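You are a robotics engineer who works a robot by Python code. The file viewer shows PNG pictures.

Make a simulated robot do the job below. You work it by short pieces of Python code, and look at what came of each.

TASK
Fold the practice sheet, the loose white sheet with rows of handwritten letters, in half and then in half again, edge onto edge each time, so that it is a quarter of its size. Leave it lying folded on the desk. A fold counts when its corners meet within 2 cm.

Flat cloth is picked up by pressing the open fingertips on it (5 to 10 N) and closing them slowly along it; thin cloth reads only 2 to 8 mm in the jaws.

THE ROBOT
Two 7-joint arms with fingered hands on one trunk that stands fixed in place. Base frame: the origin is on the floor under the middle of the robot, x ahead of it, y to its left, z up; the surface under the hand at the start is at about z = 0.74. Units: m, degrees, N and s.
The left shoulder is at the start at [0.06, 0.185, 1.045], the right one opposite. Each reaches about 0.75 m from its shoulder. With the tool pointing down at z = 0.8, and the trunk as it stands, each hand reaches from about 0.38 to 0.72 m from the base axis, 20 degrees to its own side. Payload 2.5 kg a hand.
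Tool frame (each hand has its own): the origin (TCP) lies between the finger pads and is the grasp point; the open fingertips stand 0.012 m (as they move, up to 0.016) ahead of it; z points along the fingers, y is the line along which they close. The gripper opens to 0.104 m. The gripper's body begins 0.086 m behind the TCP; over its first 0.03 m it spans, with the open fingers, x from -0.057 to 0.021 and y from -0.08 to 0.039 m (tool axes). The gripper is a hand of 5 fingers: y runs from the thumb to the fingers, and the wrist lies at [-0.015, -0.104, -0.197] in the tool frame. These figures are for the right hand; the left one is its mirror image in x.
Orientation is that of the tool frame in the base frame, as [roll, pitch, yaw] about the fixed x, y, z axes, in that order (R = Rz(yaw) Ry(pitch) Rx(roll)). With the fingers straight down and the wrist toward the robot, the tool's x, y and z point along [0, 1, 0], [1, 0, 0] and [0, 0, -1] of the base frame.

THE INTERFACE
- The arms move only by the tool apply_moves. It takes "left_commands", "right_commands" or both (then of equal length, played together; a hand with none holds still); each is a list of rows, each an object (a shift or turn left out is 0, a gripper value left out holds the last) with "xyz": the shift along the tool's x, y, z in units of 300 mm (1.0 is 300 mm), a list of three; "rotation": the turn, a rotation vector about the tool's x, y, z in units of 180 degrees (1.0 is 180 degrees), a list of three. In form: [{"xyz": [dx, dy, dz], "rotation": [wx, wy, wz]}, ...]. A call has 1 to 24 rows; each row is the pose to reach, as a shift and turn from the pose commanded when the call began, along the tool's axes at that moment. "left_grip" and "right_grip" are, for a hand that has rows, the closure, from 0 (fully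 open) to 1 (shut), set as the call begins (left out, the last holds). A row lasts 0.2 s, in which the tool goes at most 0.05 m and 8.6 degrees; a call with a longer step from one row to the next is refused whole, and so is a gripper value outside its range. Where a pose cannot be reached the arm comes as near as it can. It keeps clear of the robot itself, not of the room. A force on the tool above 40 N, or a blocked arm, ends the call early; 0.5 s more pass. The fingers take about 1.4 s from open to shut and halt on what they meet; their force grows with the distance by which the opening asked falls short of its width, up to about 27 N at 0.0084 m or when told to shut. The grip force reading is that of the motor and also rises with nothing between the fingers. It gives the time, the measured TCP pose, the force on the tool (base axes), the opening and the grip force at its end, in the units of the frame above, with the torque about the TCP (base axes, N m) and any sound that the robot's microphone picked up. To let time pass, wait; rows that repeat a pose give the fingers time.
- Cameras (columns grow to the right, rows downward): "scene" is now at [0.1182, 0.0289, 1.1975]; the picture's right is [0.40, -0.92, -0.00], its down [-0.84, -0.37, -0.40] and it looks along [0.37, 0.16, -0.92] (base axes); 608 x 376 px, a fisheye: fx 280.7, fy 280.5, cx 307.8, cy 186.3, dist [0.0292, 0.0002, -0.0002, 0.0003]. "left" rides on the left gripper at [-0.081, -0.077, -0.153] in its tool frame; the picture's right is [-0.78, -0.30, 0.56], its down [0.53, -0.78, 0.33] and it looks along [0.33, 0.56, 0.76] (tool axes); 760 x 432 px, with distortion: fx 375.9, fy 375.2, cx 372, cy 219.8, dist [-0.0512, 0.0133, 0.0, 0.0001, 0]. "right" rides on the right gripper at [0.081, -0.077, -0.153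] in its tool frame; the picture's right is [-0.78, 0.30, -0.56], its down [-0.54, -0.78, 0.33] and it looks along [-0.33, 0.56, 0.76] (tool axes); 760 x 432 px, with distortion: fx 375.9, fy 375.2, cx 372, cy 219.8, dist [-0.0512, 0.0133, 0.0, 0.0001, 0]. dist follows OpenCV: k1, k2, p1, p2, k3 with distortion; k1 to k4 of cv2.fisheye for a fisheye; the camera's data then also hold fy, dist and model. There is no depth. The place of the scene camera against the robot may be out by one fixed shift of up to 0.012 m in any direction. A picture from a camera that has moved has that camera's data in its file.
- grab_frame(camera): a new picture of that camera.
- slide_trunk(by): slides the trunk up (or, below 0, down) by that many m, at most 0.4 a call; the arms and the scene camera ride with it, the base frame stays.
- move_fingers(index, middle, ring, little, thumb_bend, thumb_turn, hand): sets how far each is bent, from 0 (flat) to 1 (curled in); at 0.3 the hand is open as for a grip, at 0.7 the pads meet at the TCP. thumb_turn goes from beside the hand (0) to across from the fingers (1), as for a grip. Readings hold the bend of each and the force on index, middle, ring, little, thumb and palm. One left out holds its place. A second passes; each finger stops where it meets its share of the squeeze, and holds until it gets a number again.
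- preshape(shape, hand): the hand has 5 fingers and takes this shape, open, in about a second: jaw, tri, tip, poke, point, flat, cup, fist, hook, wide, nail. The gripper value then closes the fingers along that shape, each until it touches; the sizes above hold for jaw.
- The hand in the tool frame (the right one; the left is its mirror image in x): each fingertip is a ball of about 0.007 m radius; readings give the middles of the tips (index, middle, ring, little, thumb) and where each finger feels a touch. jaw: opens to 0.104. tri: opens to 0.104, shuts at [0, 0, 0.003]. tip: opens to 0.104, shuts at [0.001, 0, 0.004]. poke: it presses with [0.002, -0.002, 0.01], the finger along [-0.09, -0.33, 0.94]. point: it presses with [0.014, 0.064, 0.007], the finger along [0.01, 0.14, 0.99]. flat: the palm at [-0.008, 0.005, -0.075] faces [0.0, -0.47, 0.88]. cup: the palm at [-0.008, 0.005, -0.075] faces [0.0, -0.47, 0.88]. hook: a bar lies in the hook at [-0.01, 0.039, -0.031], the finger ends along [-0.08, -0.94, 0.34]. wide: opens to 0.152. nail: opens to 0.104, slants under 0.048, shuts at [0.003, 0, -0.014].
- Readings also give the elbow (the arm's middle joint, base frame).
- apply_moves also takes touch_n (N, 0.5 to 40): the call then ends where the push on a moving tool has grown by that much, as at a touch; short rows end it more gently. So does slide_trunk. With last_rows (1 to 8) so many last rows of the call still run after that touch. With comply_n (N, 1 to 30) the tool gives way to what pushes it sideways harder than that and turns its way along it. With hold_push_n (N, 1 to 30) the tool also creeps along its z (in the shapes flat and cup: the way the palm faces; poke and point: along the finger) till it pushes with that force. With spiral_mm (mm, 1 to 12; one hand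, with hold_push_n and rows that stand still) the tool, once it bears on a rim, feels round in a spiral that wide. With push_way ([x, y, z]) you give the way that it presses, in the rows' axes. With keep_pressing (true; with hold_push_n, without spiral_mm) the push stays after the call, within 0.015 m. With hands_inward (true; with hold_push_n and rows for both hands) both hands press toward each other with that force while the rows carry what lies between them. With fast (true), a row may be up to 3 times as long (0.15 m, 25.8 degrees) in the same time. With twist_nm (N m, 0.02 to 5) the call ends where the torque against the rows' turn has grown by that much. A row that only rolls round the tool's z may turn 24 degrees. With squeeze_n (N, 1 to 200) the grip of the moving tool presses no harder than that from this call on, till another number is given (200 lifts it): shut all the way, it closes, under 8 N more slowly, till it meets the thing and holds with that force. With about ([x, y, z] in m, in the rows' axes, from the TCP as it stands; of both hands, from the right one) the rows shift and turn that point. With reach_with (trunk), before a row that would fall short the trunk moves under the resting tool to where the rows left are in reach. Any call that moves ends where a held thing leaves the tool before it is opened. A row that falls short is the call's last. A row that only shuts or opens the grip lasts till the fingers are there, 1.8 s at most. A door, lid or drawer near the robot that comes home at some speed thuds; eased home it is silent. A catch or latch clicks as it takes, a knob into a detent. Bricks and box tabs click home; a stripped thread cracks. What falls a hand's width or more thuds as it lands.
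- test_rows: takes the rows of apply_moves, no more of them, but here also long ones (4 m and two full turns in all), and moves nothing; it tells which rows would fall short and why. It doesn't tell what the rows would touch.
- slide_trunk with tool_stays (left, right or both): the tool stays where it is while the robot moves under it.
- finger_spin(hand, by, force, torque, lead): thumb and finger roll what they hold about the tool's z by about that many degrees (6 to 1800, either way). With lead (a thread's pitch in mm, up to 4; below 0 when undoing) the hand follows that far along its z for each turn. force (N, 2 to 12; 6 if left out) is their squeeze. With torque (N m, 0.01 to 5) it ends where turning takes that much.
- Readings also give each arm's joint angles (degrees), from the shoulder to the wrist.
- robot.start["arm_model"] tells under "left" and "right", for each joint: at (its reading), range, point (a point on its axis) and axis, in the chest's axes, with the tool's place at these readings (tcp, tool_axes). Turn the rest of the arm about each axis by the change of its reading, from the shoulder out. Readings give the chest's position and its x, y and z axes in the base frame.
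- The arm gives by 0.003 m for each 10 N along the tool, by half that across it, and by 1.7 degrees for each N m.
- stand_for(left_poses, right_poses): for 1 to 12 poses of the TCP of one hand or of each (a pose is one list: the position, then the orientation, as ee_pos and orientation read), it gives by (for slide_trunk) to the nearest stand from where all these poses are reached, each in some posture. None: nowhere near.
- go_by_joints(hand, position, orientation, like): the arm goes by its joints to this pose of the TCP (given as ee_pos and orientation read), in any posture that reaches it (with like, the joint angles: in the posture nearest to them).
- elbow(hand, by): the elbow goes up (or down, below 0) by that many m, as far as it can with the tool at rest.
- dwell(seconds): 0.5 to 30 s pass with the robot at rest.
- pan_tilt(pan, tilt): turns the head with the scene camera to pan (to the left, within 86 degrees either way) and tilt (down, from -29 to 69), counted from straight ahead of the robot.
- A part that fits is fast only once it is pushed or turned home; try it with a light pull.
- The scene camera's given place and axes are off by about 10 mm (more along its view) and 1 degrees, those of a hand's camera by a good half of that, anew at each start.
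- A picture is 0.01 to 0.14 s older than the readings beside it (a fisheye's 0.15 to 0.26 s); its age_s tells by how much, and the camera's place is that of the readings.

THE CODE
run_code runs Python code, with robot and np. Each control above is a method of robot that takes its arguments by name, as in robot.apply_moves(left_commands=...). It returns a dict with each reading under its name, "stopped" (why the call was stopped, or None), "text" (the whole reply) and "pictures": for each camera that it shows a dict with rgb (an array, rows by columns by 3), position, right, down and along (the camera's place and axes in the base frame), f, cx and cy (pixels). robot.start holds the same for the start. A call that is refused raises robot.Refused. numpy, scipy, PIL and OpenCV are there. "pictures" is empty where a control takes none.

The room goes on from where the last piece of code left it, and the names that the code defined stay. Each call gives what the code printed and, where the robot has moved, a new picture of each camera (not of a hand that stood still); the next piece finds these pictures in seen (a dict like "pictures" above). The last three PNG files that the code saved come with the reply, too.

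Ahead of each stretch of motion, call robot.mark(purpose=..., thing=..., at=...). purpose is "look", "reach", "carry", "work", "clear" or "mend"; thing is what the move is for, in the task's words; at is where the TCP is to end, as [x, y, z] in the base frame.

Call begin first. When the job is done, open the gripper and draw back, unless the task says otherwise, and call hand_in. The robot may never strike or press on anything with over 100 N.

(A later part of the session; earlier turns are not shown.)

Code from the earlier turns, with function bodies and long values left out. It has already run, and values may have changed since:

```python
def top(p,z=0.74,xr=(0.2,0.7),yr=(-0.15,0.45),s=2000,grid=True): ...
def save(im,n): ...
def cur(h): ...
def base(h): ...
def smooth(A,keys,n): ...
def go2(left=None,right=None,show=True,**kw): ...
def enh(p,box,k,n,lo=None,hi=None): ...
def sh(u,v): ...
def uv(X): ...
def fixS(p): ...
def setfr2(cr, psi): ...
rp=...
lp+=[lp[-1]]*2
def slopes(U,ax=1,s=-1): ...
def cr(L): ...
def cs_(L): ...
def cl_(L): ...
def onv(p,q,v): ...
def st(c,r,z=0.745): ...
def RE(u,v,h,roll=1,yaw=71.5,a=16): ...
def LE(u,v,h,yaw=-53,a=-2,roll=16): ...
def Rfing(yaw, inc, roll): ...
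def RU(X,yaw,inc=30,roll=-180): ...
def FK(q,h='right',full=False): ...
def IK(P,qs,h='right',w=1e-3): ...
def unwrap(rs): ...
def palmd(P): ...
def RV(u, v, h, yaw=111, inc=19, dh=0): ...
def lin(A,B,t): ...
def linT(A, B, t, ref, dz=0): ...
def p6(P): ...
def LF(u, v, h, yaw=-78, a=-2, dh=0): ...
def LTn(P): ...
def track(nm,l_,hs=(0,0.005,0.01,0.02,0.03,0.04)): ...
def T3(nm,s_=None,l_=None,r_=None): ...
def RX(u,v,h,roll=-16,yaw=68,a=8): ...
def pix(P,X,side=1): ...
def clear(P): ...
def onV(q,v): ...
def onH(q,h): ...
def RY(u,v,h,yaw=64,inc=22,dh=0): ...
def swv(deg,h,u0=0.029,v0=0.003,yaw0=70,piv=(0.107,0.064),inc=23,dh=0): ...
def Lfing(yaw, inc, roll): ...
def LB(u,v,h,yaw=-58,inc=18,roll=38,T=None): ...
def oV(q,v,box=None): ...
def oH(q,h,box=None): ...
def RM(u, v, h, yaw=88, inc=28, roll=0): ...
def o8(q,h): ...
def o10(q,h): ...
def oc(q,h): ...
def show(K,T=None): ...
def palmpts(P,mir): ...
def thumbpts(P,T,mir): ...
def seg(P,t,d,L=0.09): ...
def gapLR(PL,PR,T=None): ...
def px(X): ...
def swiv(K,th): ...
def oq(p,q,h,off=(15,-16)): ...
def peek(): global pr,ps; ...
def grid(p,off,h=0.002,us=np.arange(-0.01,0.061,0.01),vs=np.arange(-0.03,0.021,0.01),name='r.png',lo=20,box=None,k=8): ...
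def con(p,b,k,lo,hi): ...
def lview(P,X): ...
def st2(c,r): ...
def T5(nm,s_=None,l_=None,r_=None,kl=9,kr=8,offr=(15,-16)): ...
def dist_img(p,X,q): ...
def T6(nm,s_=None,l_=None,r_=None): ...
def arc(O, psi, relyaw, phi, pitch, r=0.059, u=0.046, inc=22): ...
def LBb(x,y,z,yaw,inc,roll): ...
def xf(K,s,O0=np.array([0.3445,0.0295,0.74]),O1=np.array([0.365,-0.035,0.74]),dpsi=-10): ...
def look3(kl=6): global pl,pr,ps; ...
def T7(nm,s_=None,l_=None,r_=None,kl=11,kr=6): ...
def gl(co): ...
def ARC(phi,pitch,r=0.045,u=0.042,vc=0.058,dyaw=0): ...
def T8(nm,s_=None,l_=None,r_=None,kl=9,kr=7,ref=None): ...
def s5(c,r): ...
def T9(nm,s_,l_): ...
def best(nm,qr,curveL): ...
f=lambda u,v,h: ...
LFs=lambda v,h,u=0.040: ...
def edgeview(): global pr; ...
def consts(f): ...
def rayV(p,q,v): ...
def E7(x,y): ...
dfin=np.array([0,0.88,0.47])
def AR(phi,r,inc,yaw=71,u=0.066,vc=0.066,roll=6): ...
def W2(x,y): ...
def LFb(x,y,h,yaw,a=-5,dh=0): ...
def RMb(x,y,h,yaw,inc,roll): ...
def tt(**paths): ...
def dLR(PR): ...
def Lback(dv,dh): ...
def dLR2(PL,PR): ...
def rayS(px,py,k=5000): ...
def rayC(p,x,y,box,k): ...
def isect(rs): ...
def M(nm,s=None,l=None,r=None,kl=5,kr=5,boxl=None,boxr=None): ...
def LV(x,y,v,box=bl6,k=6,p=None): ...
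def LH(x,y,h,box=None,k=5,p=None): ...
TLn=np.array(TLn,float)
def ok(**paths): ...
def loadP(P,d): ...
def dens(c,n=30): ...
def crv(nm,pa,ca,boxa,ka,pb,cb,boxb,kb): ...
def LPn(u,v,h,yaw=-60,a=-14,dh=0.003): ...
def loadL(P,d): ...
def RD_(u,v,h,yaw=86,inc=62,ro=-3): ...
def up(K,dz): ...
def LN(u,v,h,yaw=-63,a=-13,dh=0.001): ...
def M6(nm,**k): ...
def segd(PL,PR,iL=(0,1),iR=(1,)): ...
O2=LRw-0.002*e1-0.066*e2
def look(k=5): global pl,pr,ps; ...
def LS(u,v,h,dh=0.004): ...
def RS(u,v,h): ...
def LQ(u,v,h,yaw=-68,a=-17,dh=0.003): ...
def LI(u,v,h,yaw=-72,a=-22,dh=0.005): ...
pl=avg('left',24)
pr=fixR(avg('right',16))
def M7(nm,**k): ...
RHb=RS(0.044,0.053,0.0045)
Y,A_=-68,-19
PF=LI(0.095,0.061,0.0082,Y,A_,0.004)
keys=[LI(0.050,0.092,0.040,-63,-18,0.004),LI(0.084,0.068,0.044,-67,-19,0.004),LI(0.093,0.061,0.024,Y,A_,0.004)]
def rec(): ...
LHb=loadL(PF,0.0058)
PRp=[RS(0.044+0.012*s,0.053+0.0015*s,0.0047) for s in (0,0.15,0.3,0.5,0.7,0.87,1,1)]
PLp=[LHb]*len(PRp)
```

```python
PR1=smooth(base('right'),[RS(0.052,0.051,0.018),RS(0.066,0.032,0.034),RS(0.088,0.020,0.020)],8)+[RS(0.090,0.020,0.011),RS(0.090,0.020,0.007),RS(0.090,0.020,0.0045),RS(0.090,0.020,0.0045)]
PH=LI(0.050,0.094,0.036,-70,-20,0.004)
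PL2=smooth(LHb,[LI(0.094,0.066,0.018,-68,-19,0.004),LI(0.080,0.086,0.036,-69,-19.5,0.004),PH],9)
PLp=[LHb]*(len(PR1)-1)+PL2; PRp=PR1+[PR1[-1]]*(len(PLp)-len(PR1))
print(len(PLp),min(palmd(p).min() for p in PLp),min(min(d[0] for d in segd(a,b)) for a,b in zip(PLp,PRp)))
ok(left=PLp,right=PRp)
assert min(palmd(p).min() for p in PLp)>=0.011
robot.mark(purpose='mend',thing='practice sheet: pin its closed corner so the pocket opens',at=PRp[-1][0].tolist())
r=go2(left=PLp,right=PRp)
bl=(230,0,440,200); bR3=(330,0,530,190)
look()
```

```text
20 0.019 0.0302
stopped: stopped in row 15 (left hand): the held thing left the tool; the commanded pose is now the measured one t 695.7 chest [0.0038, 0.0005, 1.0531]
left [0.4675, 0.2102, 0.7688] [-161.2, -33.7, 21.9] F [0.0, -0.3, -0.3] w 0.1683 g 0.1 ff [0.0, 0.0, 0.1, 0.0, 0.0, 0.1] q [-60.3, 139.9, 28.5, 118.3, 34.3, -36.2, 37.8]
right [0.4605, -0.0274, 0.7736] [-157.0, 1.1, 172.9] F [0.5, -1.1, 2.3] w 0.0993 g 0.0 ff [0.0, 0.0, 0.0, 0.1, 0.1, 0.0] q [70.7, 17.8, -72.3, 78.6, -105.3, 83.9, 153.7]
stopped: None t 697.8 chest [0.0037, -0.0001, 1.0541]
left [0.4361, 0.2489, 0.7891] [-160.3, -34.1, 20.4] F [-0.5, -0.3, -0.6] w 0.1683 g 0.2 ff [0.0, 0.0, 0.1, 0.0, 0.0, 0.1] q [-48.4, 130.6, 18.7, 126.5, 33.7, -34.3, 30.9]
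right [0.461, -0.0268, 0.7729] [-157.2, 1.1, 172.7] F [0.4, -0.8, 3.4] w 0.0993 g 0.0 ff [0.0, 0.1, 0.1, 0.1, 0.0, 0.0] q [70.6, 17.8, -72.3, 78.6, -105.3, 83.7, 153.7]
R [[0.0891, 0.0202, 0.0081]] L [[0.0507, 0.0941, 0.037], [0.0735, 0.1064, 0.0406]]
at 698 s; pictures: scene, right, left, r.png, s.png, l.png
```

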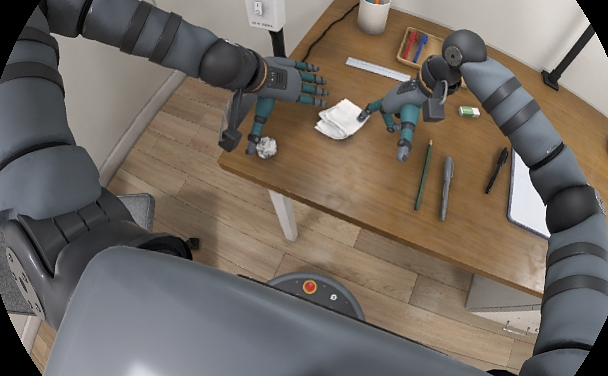

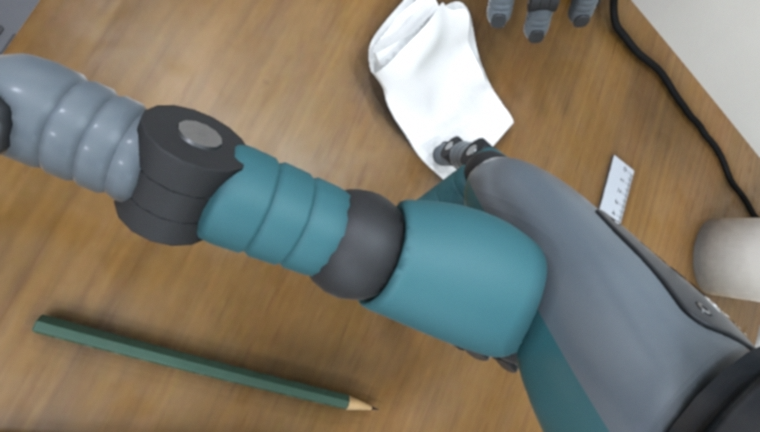

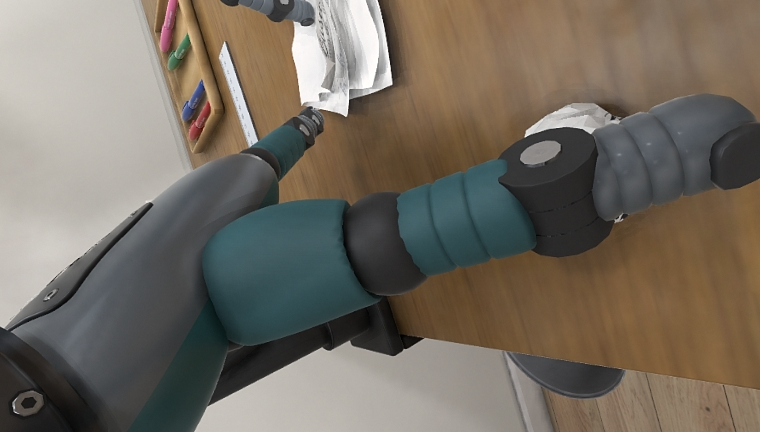

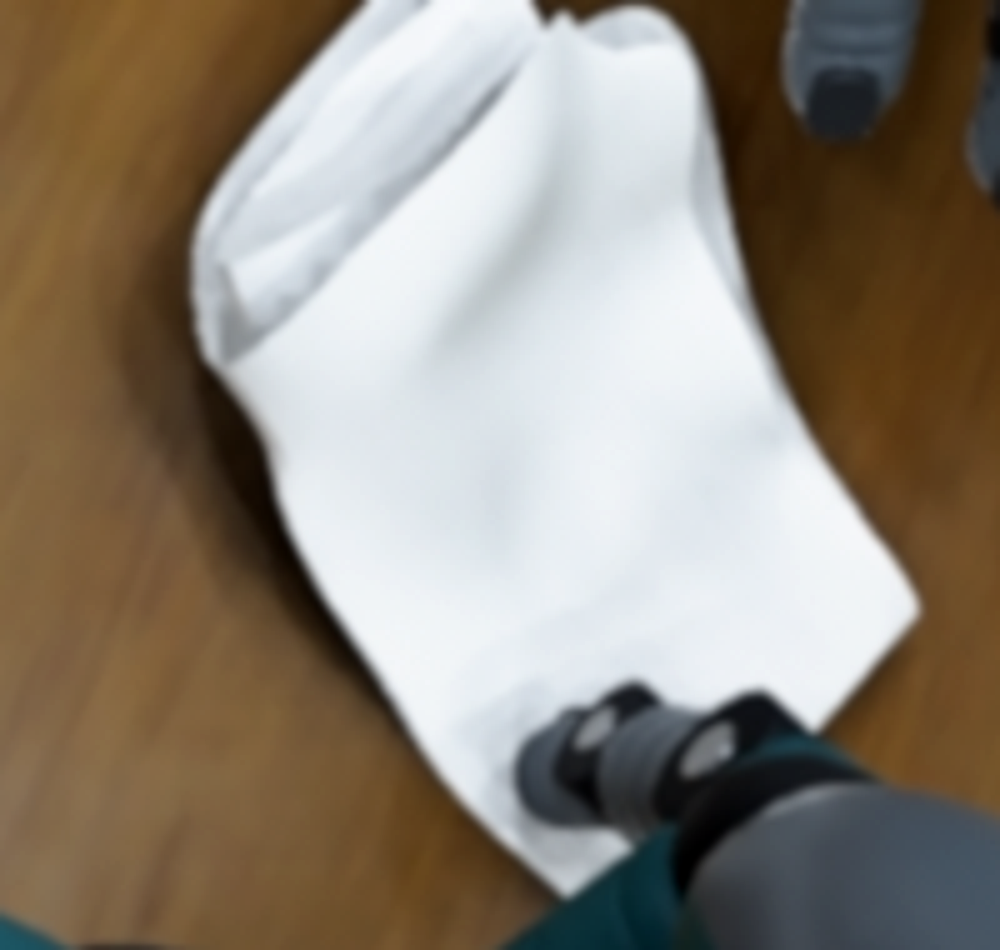

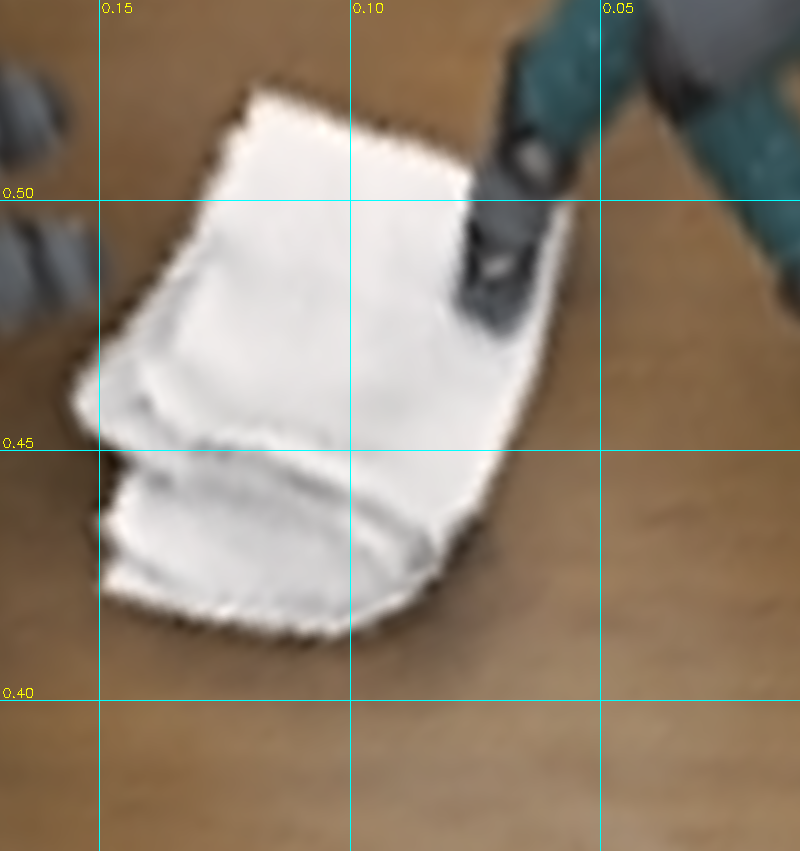

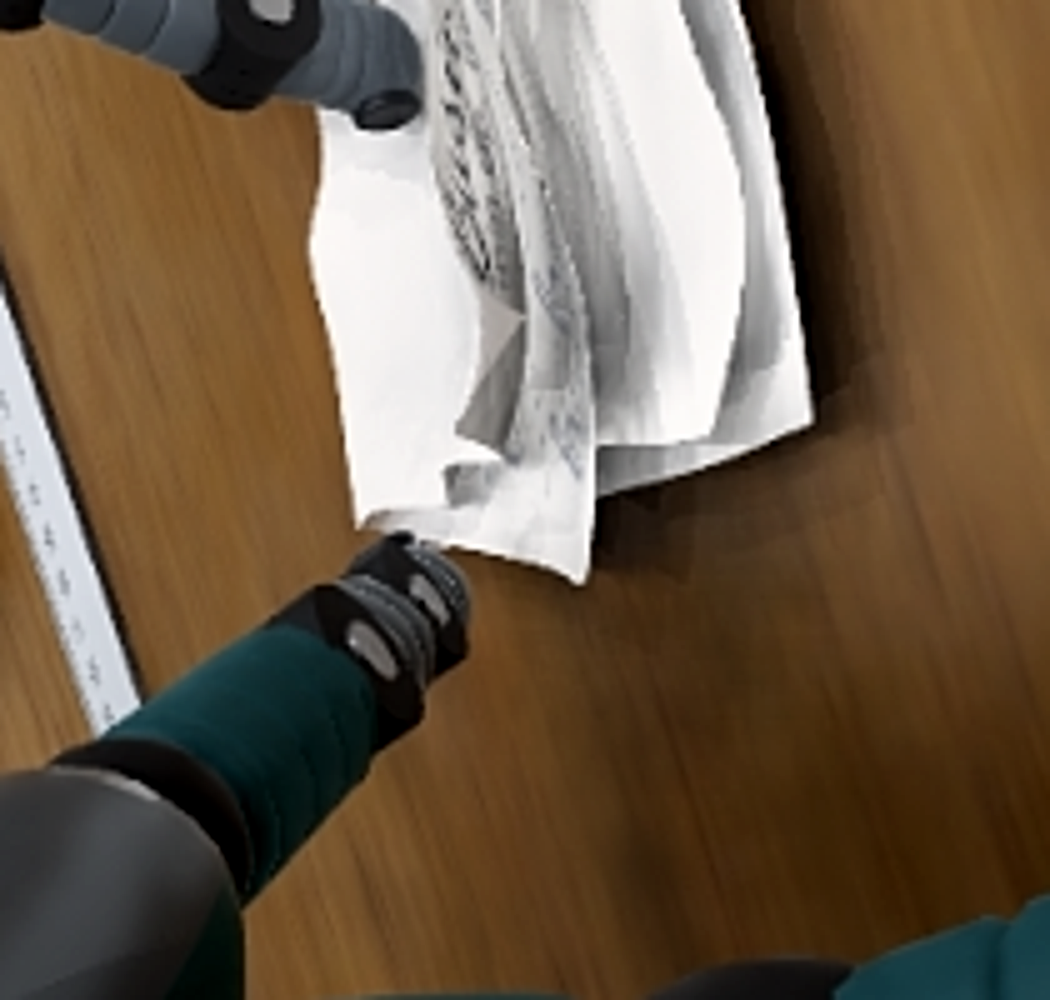

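```python
M('LR',l=(816,424),s=(103,585))
M('UR',l=(712,441),s=(100,520))
M('UL',l=(585,587),s=(72,402),r=(650,8))
M('LLchord_open',l=(456,432),r=(680,45),s=(140,365))
M('LLchord_near',l=(478,290),r=(563,25))
M('flaptip?',l=(525,318),r=(563,10))
M('CL',l=(358,528),r=(920,607),s=(255,90))
M('wall',r=(228,365),s=(440,545))
enh(pl,(290,30,370,125),11,'l2.png',60,255)
enh(pr,(410,0,500,80),11,'r2.png',120,255)
crv('LL open',pl,[(480,445),(502,458),(445,468),(445,505),(400,512)],bl,5,pr,[(690,60),(697,120),(692,210),(740,310),(790,410),(915,600)],bR3,5)
crv('UL open',pl,[(560,574),(500,556),(460,547)],bl,5,pr,[(670,12),(700,70),(725,190),(750,300),(790,400),(915,600)],bR3,5)
```

```text
LR [0.0082, 0.0811, 0.0094] [0.0012, 0.0012]
UR [0.0152, 0.0812, 0.018] [0.0011, 0.0011]
UL [0.0325, 0.0915, 0.0237] [0.0026, 0.0032, 0.0009]
LLchord_open [0.0346, 0.075, 0.0369] [0.0028, 0.0016, 0.0013]
LLchord_near [0.0241, 0.0643, 0.0383] [0.0003, 0.0003]
flaptip? [0.0229, 0.068, 0.035] [0.0006, 0.0006]
CL [0.1113, 0.0767, 0.0113] [0.0028, 0.0006, 0.0022]
wall [0.0224, 0.0136, 0.0248] [0.0006, 0.0006]
LL open [[0.0512, 0.0755, 0.0251, 0.0], [0.0511, 0.0773, 0.0229, 0.0004], [0.0681, 0.0755, 0.0206, 0.0], [0.0799, 0.0786, 0.0147, 0.0], [0.0928, 0.0775, 0.0145, 0.0]]
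UL open [[0.0433, 0.0916, 0.0221, 0.0], [0.076, 0.0861, 0.01, 0.0], [0.086, 0.0835, 0.01, 0.0]]
at 698 s; pictures: l2.png, r2.png
```

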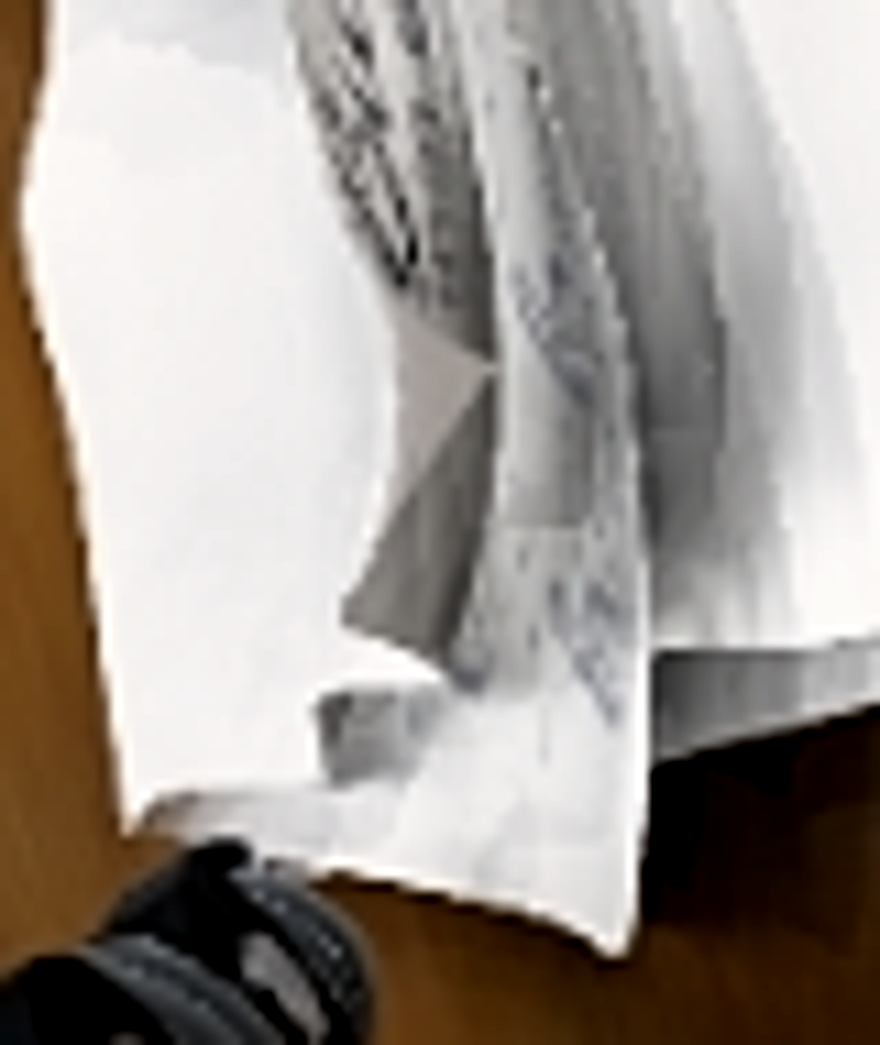

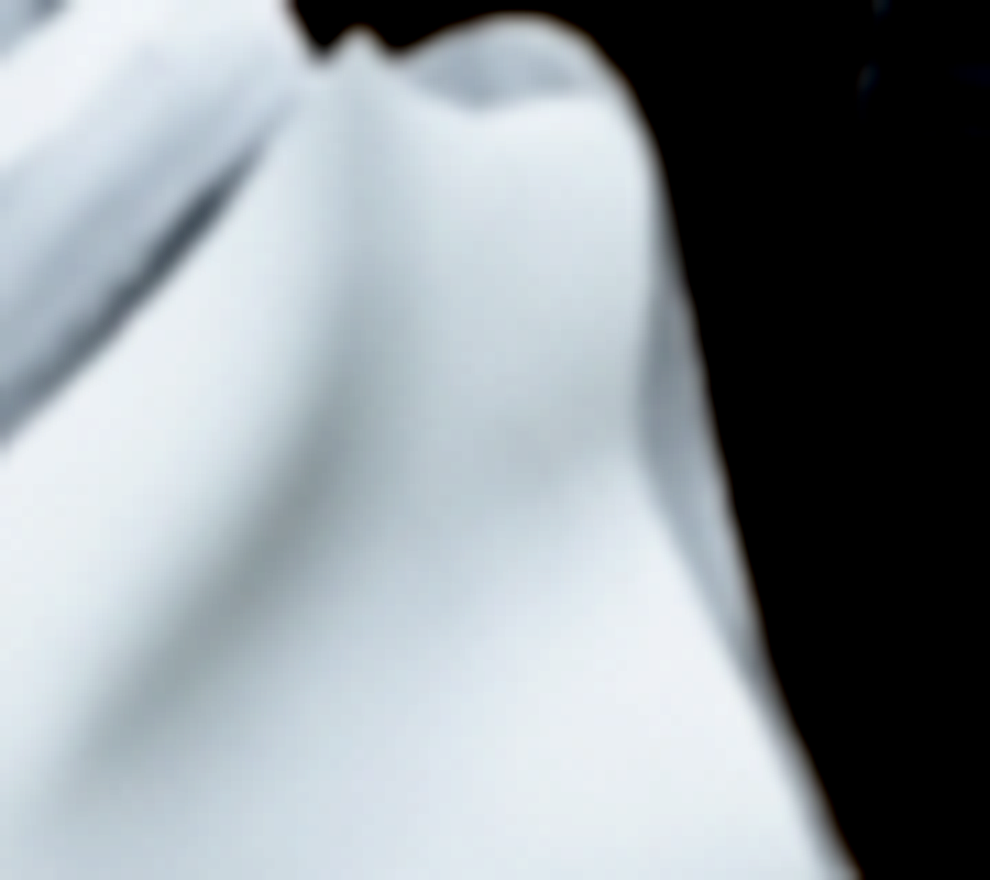

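```python
b1=(290,30,370,125); b2=(410,0,500,80)
crv('ULout',pr,[(400,52),(450,25),(520,12),(560,20),(590,40),(620,80),(640,120),(660,180),(690,320),(720,470)],b2,11,pl,[(640,420),(648,650),(646,780),(638,900),(622,955),(590,940),(550,918),(470,895),(380,875)],b1,11)
crv('LLout',pr,[(150,280),(260,150),(330,55),(360,28),(400,60),(480,105),(590,92),(640,150),(645,300),(640,440),(700,590)],b2,11,pl,[(290,20),(330,180),(395,305),(398,450),(342,622),(440,675)],b1,11)
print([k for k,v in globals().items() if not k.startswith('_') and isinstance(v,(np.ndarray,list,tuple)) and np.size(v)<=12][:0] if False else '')
st=robot.start['pictures']['scene']; 
save(top(fixS(dict(st)),0.74,(0.28,0.62),(-0.12,0.22),3000),'s0.png')
```

```text
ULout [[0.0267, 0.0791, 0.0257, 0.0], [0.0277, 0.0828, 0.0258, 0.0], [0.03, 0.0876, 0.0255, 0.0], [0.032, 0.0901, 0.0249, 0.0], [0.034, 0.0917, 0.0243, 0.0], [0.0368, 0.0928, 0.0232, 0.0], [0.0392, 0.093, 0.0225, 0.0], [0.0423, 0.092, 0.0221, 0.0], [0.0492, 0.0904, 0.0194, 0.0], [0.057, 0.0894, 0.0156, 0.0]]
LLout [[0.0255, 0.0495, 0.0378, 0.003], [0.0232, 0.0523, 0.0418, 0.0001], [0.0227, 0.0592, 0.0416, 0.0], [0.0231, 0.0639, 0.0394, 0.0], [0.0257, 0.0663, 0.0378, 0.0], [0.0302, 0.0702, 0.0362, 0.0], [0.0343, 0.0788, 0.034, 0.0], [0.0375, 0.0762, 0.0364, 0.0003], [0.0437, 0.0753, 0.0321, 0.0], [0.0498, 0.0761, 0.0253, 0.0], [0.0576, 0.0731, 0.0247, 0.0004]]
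at 698 s; pictures: s0.png
```

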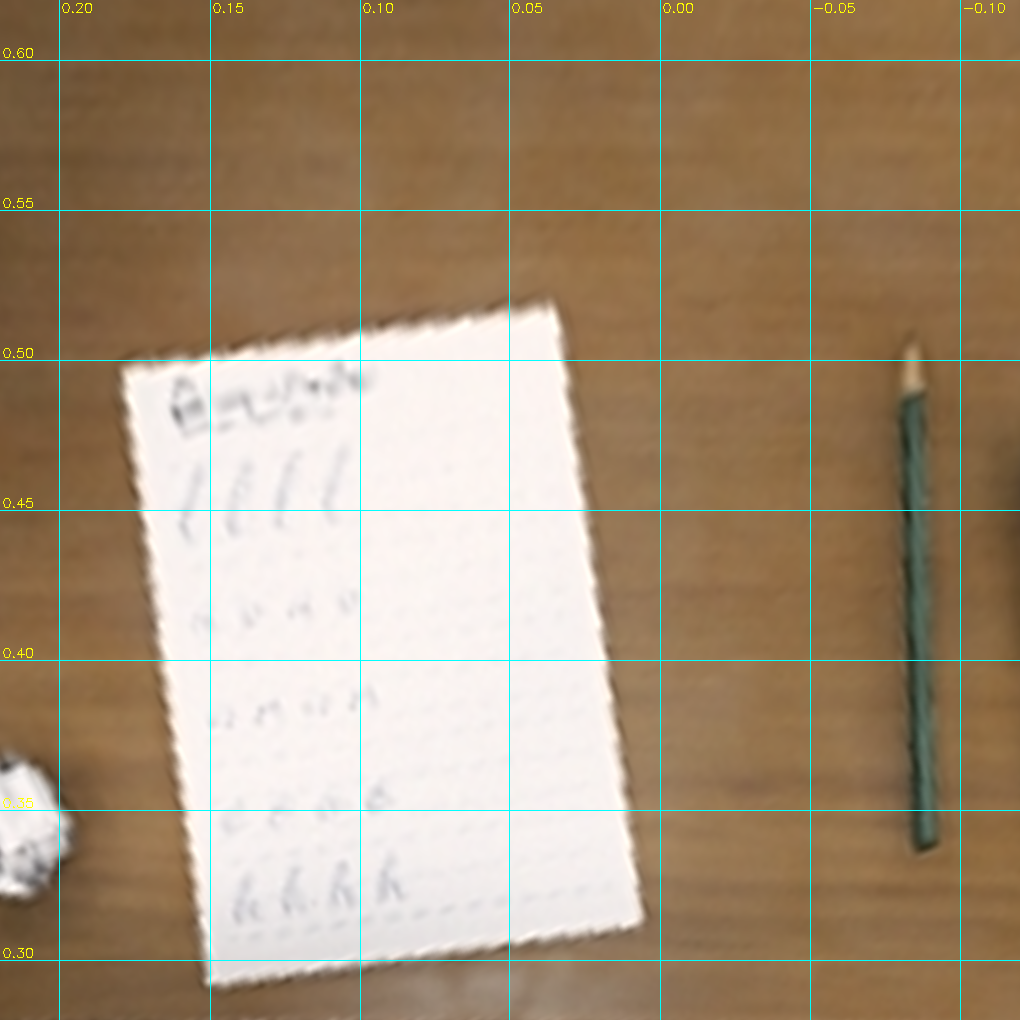

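```python
FR_old=(O2.tolist(),-14.6)
pin=sh(0.0891,0.0202); print(pin)
def frame_rot(d):
    t=np.radians(d); Rm=np.array([[np.cos(t),-np.sin(t)],[np.sin(t),np.cos(t)]]); return (pin+Rm@(O2-pin)).tolist(),-14.6+d
for d in (28,35,42):
    setfr2(*frame_rot(d))
    for yaw,a in ((-62,-8),(-62,-13),(-70,-8),(-70,-14),(-78,-14)):
        Ps=[LF(u,v,h,yaw,a,0.0) for u,v,h in [(0.055,0.088,0.009),(0.058,0.066,0.006),(0.025,0.070,0.007),(0.090,0.066,0.006),(0.090,0.035,0.006)]]
        m=uv(Ps[1][0]+Ps[1][1]@TLn[1])[0]-uv(Ps[1][0]+Ps[1][1]@TLn[0])[0]; df=Ps[1][1]@dfin
        print(d,yaw,a,'mid',m.round(3),'head',round(np.degrees(np.arctan2(df[1],df[0]))+14.6-d),'incl',round(np.degrees(np.arcsin(-df[2]))),'ball',min(palmd(p).min() for p in Ps),'thumb h',uv(Ps[1][0]+Ps[1][1]@TLn[4])[0,2].round(3),tt(left=Ps)[:70])
setfr2(*FR_old)
```

```text
[0.4844 0.0696]
28 -62 -8 mid [0.026 0.001 0.   ] head -60 incl 33 ball 0.012 thumb h 0.041 every row is in reach
28 -62 -13 mid [0.026 0.001 0.   ] head -56 incl 37 ball 0.024 thumb h 0.05 every row is in reach
28 -70 -8 mid [ 0.026 -0.003  0.   ] head -68 incl 33 ball -0.002 thumb h 0.041 every row is in reach
28 -70 -14 mid [ 0.026 -0.002  0.   ] head -63 incl 38 ball 0.012 thumb h 0.051 every row is in reach
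28 -78 -14 mid [ 0.025 -0.006  0.   ] head -71 incl 38 ball 0.0 thumb h 0.051 every row is in reach
35 -62 -8 mid [ 0.026 -0.003  0.   ] head -67 incl 33 ball 0.013 thumb h 0.041 every row is in reach
35 -62 -13 mid [ 0.026 -0.002  0.   ] head -63 incl 37 ball 0.025 thumb h 0.05 every row is in reach
35 -70 -8 mid [ 0.025 -0.006  0.   ] head -75 incl 33 ball 0.0 thumb h 0.041 every row is in reach
35 -70 -14 mid [ 0.025 -0.005  0.   ] head -70 incl 38 ball 0.014 thumb h 0.051 every row is in reach
35 -78 -14 mid [ 0.024 -0.009  0.   ] head -78 incl 38 ball 0.002 thumb h 0.051 every row is in reach
42 -62 -8 mid [ 0.025 -0.006  0.   ] head -74 incl 33 ball 0.015 thumb h 0.041 every row is in reach
42 -62 -13 mid [ 0.025 -0.005  0.   ] head -70 incl 37 ball 0.027 thumb h 0.05 every row is in reach
42 -70 -8 mid [ 0.024 -0.009  0.   ] head -82 incl 33 ball 0.002 thumb h 0.041 every row is in reach
42 -70 -14 mid [ 0.025 -0.008  0.   ] head -77 incl 38 ball 0.016 thumb h 0.051 every row is in reach
42 -78 -14 mid [ 0.023 -0.012  0.   ] head -85 incl 38 ball 0.004 thumb h 0.051 every row is in reach
at 698 s; pictures: scene
```

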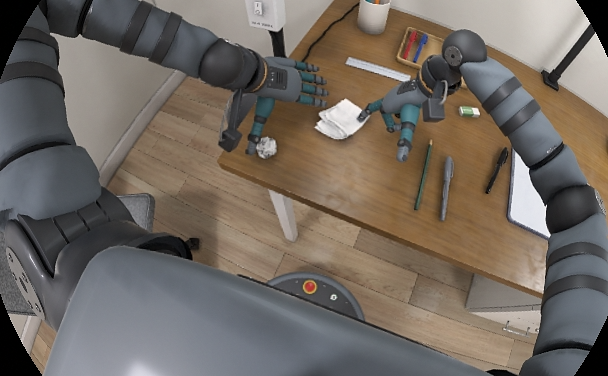

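```python
u0,v0=0.045,0.0855
P0=LF(u0,v0,0.0072,-66,-17,0.005)
PLa=smooth(base('left'),[LF(u0+0.001,v0+0.001,0.026,-67,-18,0.005),LF(u0,v0,0.013,-66,-17,0.005)],5)+[P0,loadL(P0,0.0022)]
PLb=[]
for s in np.linspace(0,1,13)[1:]:
    s=0.5*s+0.5*(0.5-0.5*np.cos(np.pi*s))
    setfr2(*frame_rot(42*s)); PLb.append(loadL(LF(u0,v0,0.0072,-66+15*s,-17+5*s,0.005-0.001*s),0.0022))
setfr2(*FR_old)
PLp=PLa+PLb+[PLb[-1]]
RP=up(base('right'),0.0012); PRp=[RP]*len(PLp)
print(len(PLp),min(palmd(p).min() for p in PLp),min(min(d[0] for d in segd(a,RP)) for a in PLp), min(uv(p[0]+p[1]@TLn[4])[0,2] for p in PLp))
ok(left=PLp,right=PRp)
assert min(palmd(p).min() for p in PLp)>=0.011
robot.mark(purpose='mend',thing='practice sheet: turn its open edge toward the left hand',at=PLp[-1][0].tolist())
r=go2(left=PLp,right=PRp)
setfr2(*frame_rot(42))
XR=(0.36,0.54);YR=(-0.01,0.15)
bl=(220,0,430,200); bR3=(300,0,520,210)
look()
```

```text
20 0.001 0.0698 0.02771764851408376
Traceback (most recent call last):
  File "code535", line 13, in <module>
    assert min(palmd(p).min() for p in PLp)>=0.011
           ^^^^^^^^^^^^^^^^^^^^^^^^^^^^^^^^^^^^^^^
AssertionError
at 698 s; pictures: scene
```

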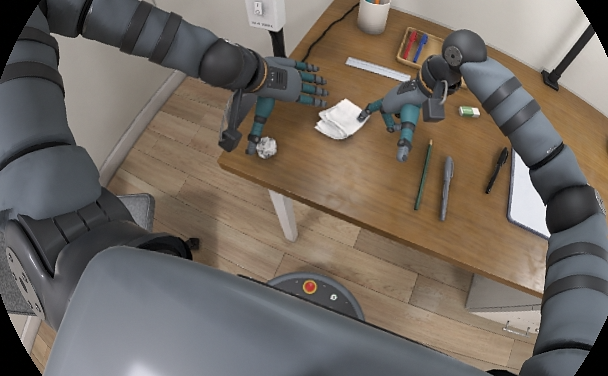

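```python
setfr2(*FR_old)
P0=LF(u0,v0,0.0072,-60,-19,0.004)
PLa=smooth(base('left'),[LF(u0+0.001,v0+0.001,0.026,-63,-19,0.004),LF(u0,v0,0.013,-60,-19,0.004)],5)+[P0,loadL(P0,0.0022)]
PLb=[]
for s in np.linspace(0,1,13)[1:]:
    s=0.5*s+0.5*(0.5-0.5*np.cos(np.pi*s))
    setfr2(*frame_rot(42*s)); PLb.append(loadL(LF(u0,v0,0.0072,-60+9*s,-19+6*s,0.004),0.0022))
setfr2(*FR_old)
PLp=PLa+PLb+[PLb[-1]]
RP=up(base('right'),0.0012); PRp=[RP]*len(PLp)
print(len(PLp),[palmd(p).min() for p in PLp],min(min(d[0] for d in segd(a,RP)) for a in PLp))
ok(left=PLp,right=PRp)
assert min(palmd(p).min() for p in PLp)>=0.011
robot.mark(purpose='mend',thing='practice sheet: turn its open edge toward the left hand',at=PLp[-1][0].tolist())
r=go2(left=PLp,right=PRp)
setfr2(*frame_rot(42))
XR=(0.36,0.54);YR=(-0.01,0.15)
bl=(220,0,430,200); bR3=(300,0,520,210)
look()
```

```text
20 [np.float64(0.029), np.float64(0.03), np.float64(0.029), np.float64(0.026), np.float64(0.022), np.float64(0.018), np.float64(0.016), np.float64(0.017), np.float64(0.019), np.float64(0.021), np.float64(0.023), np.float64(0.026), np.float64(0.03), np.float64(0.033), np.float64(0.037), np.float64(0.04), np.float64(0.044), np.float64(0.047), np.float64(0.05), np.float64(0.05)] 0.07
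stopped: None t 702.2 chest [0.0028, -0.0008, 1.0533]
left [0.3598, 0.1945, 0.7481] [-167.4, -32.9, 39.3] F [0.7, -0.2, 1.2] w 0.1687 g 0.1 ff [0.0, 0.0, 0.1, 0.0, 0.0, 0.0] q [-66.5, 140.6, 25.5, 141.1, 15.4, -65.1, 71.5]
right [0.4606, -0.027, 0.7734] [-156.9, 1.0, 172.7] F [1.3, 0.5, 2.1] w 0.0993 g 0.1 ff [0.0, 0.0, 0.0, 0.0, 0.0, 0.0] q [70.8, 17.8, -72.3, 78.7, -105.2, 84.1, 153.9]
R [[0.0902, 0.0212, 0.0076]] L [[0.0447, 0.0856, 0.0066], [0.0698, 0.0865, 0.0102]]
at 702 s; pictures: scene, left, r.png, s.png, l.png
```

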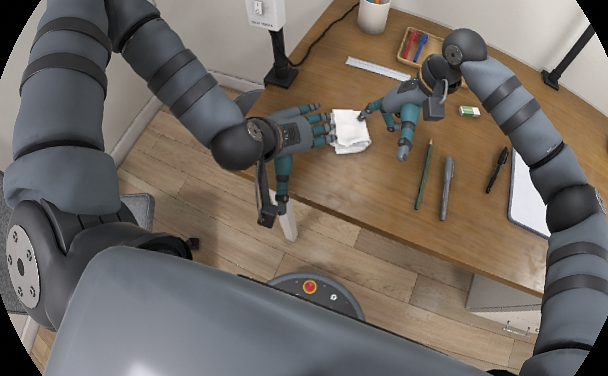

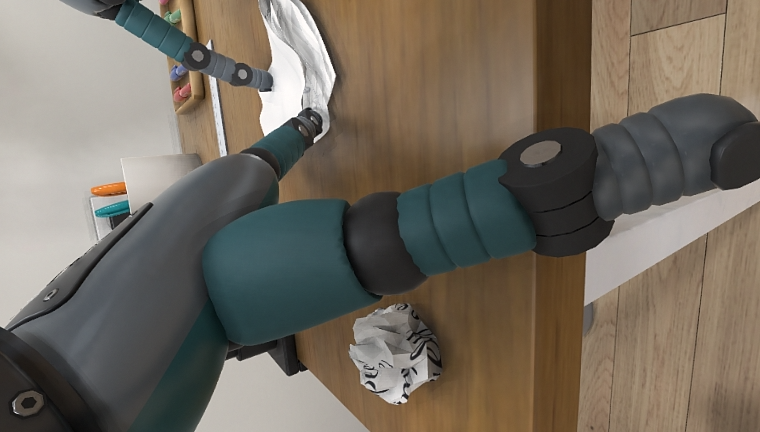

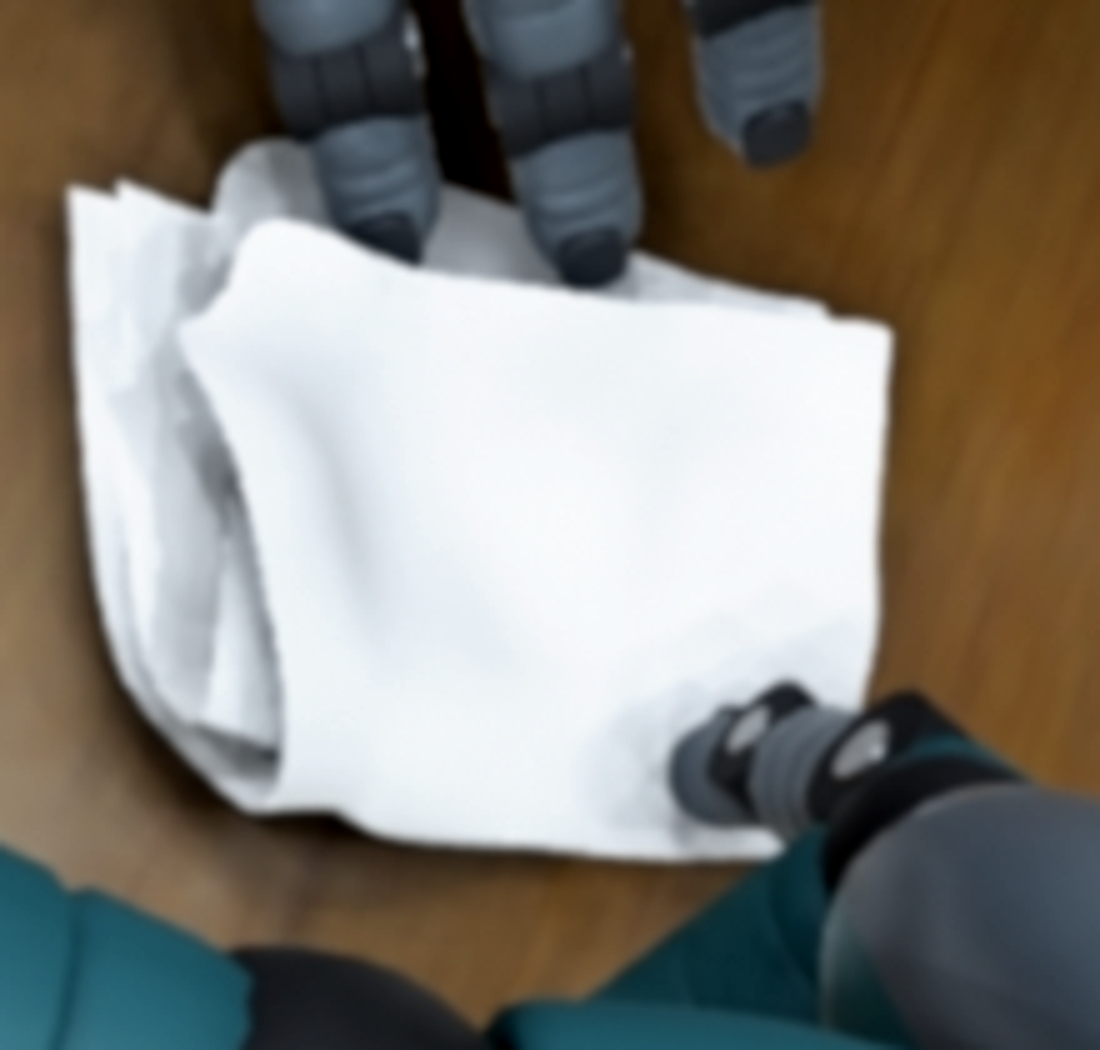

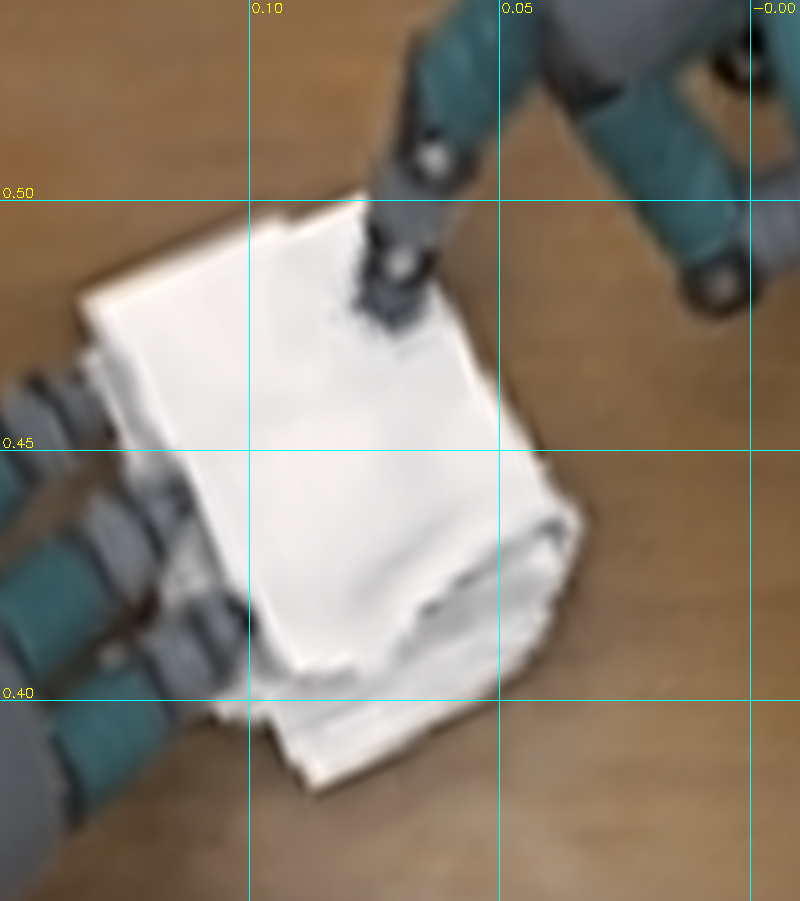

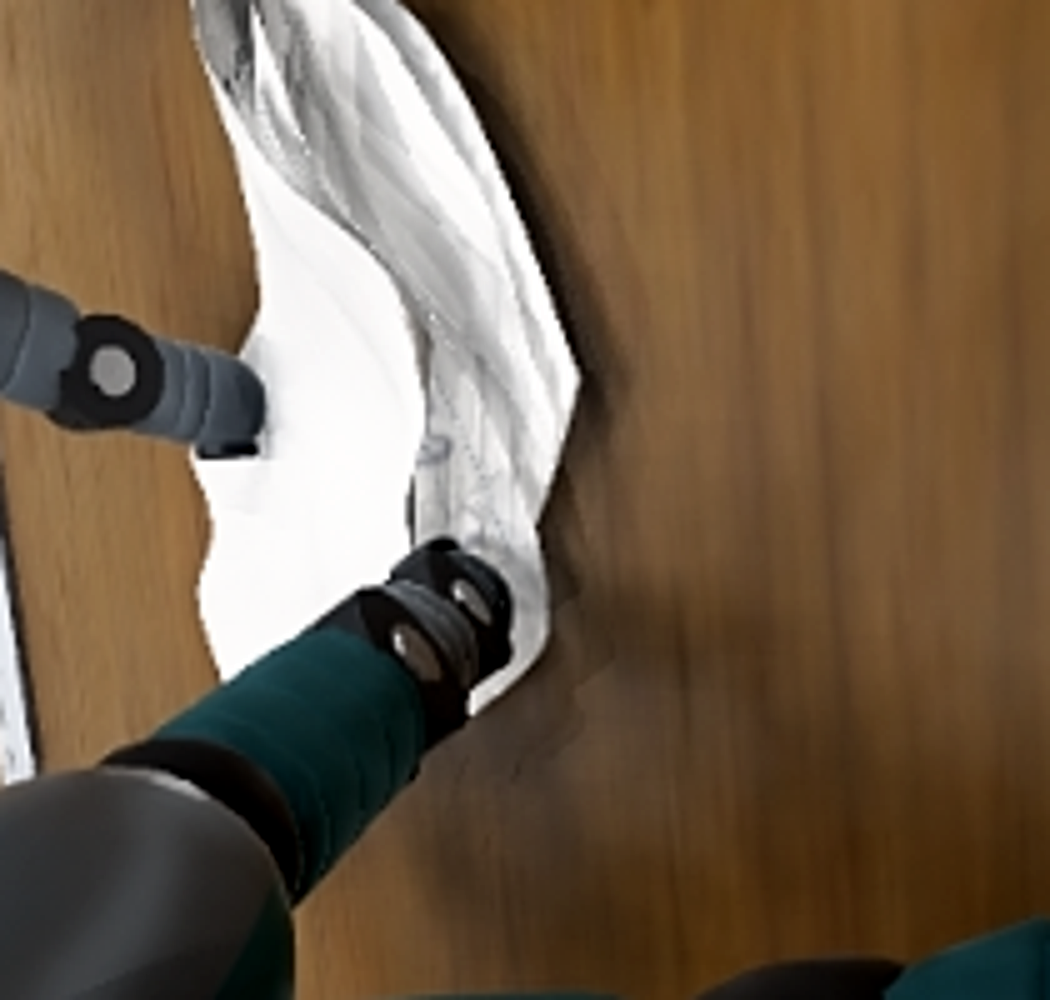

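```python
M('LR',l=(580,378),r=(67,185),s=(315,793))
M('UR',r=(120,178),s=(298,765))
M('CL',r=(892,328),s=(80,298))
M('CR',r=(825,303),s=(85,358))
M('LLchord_near',r=(180,330),l=(390,272))
M('LLchord_open',r=(268,222),l=(425,410),s=(295,665))
M('wall',r=(250,810),s=(580,520))
def crvS(nm,cr,cs,box=None,k=5):
    out=[]; RB=[rayS(*q) for q in dens(cs)]
    for q in cr:
        ra=rayC(pr,*q,box or bR3,k); res=[isect([ra,rb]) for rb in RB]; i=int(np.argmin([e[0] for X,e in res]))
        out.append(np.ravel(uv(res[i][0])).round(4).tolist()+[round(float(res[i][1][0]),4)])
    print(nm,out)
crvS('LL open S',[(330,232),(420,266),(520,283),(620,300),(720,308),(820,318)],[(295,665),(250,605),(215,540),(185,465),(140,395),(85,305)])
crv('LL open L',pr,[(300,222),(330,232),(380,255),(420,266),(470,275),(520,283)],bR3,5,pl,[(415,340),(425,410),(412,480),(407,515),(412,545)],bl,5)
crv('LL near L',pr,[(200,375),(235,460),(265,580),(283,700),(270,795)],bR3,5,pl,[(390,272),(330,215),(265,160),(225,100),(195,30),(192,0)],bl,5)
print('UL edge',[np.round(uv(isect([rayC(pr,x,y,bR3,5)]*1+[(np.array([0,0,0.743]),np.array([1.,0,0]))])[0]),3) for x,y in []])
def RH_(x,y,h,box=None,k=5): return LH(x,y,h,box or bR3,k,pr)
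print('UL',RH_(235,158,0.003),RH_(280,140,0.003),RH_(480,197,0.003),RH_(680,277,0.004),'fold',RH_(400,838,0.008),RH_(700,860,0.002))
```

```text
LR [0.006, 0.0827, 0.0085] [0.0021, 0.0008, 0.002]
UR [0.0126, 0.0843, 0.0076] [0.0017, 0.0017]
CL [0.1119, 0.08, 0.0138] [0.003, 0.003]
CR [0.105, 0.0839, 0.009] [0.0032, 0.0032]
LLchord_near [0.015, 0.063, 0.0209] [0.0007, 0.0007]
LLchord_open [0.0232, 0.0759, 0.0186] [0.0016, 0.0028, 0.0035]
wall [0.0227, 0.0148, 0.0173] [0.0005, 0.0005]
LL open S [[0.0353, 0.0787, 0.0164, 0.0], [0.0483, 0.0786, 0.0124, 0.0001], [0.0608, 0.0782, 0.0132, 0.0001], [0.0742, 0.0779, 0.014, 0.0001], [0.0887, 0.0791, 0.0138, 0.0001], [0.1042, 0.0802, 0.0138, 0.0]]
LL open L [[0.0311, 0.0786, 0.0177, 0.0], [0.0353, 0.0788, 0.0162, 0.0], [0.0414, 0.0774, 0.0142, 0.001], [0.0453, 0.0761, 0.0135, 0.0025], [0.0499, 0.0747, 0.013, 0.0046], [0.0544, 0.0734, 0.0127, 0.0067]]
LL near L [[0.0182, 0.0597, 0.0187, 0.0004], [0.0224, 0.0516, 0.0184, 0.0], [0.0207, 0.036, 0.0292, 0.0], [0.0221, 0.0241, 0.0295, 0.0], [0.0233, 0.0161, 0.0267, 0.0019]]
UL edge []
UL [0.0299, 0.0922, 0.003] [0.0356, 0.0953, 0.003] [0.0619, 0.093, 0.003] [0.0901, 0.0871, 0.004] fold [0.0455, 0.0138, 0.008] [0.0915, 0.013, 0.002]
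at 702 s; pictures: none, as the robot has not moved
```

```python
def LT(u,v,h,yaw=-54,a=-9,dh=0.0): return LF(u,v,h,yaw,a,dh)
PLp=[LF(0.0455,0.0858,0.0082,-51.5,-12.5,0.003),LF(0.048,0.0855,0.0088,-52,-11.5,0.002),LF(0.052,0.0845,0.0088,-53,-10,0.001),LT(0.055,0.082,0.0086),LT(0.057,0.079,0.0086),LT(0.058,0.077,0.0086),LT(0.058,0.077,0.0086)]
show(PLp[-1],TLn)
RP=up(base('right'),-0.001); PRp=[RP]*len(PLp)
print(min(palmd(p).min() for p in PLp))
ok(left=PLp,right=PRp)
assert min(palmd(p).min() for p in PLp)>=0.011
robot.mark(purpose='mend',thing='practice sheet: fingers under the top layer',at=PLp[-1][0].tolist())
r=go2(left=PLp,right=PRp)
look()
```

```text
[[0.058, 0.077, 0.0086], [0.0838, 0.075, 0.0086], [0.1005, 0.083, 0.0236], [0.1108, 0.1046, 0.0473], [-0.0799, 0.1905, 0.0457]]
0.034
stopped: None t 703.6 chest [0.0028, -0.0009, 1.0533]
left [0.3839, 0.1953, 0.7421] [-171.3, -22.8, 36.3] F [-0.7, 1.1, 0.2] w 0.168 g 0.0 ff [0.0, 0.0, 0.0, 0.0, 0.0, 0.1] q [-59.1, 133.4, 20.7, 132.3, 17.5, -38.6, 64.1]
right [0.4609, -0.0265, 0.773] [-157.1, 1.0, 172.7] F [0.2, -1.0, 2.6] w 0.0993 g 0.1 ff [0.1, 0.0, 0.1, 0.0, 0.0, 0.0] q [70.8, 17.7, -72.3, 78.6, -105.3, 83.9, 153.8]
R [[0.0907, 0.0216, 0.0075]] L [[0.0575, 0.0751, 0.0097], [0.0836, 0.074, 0.0088]]
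at 704 s; pictures: scene, left, r.png, s.png, l.png
```

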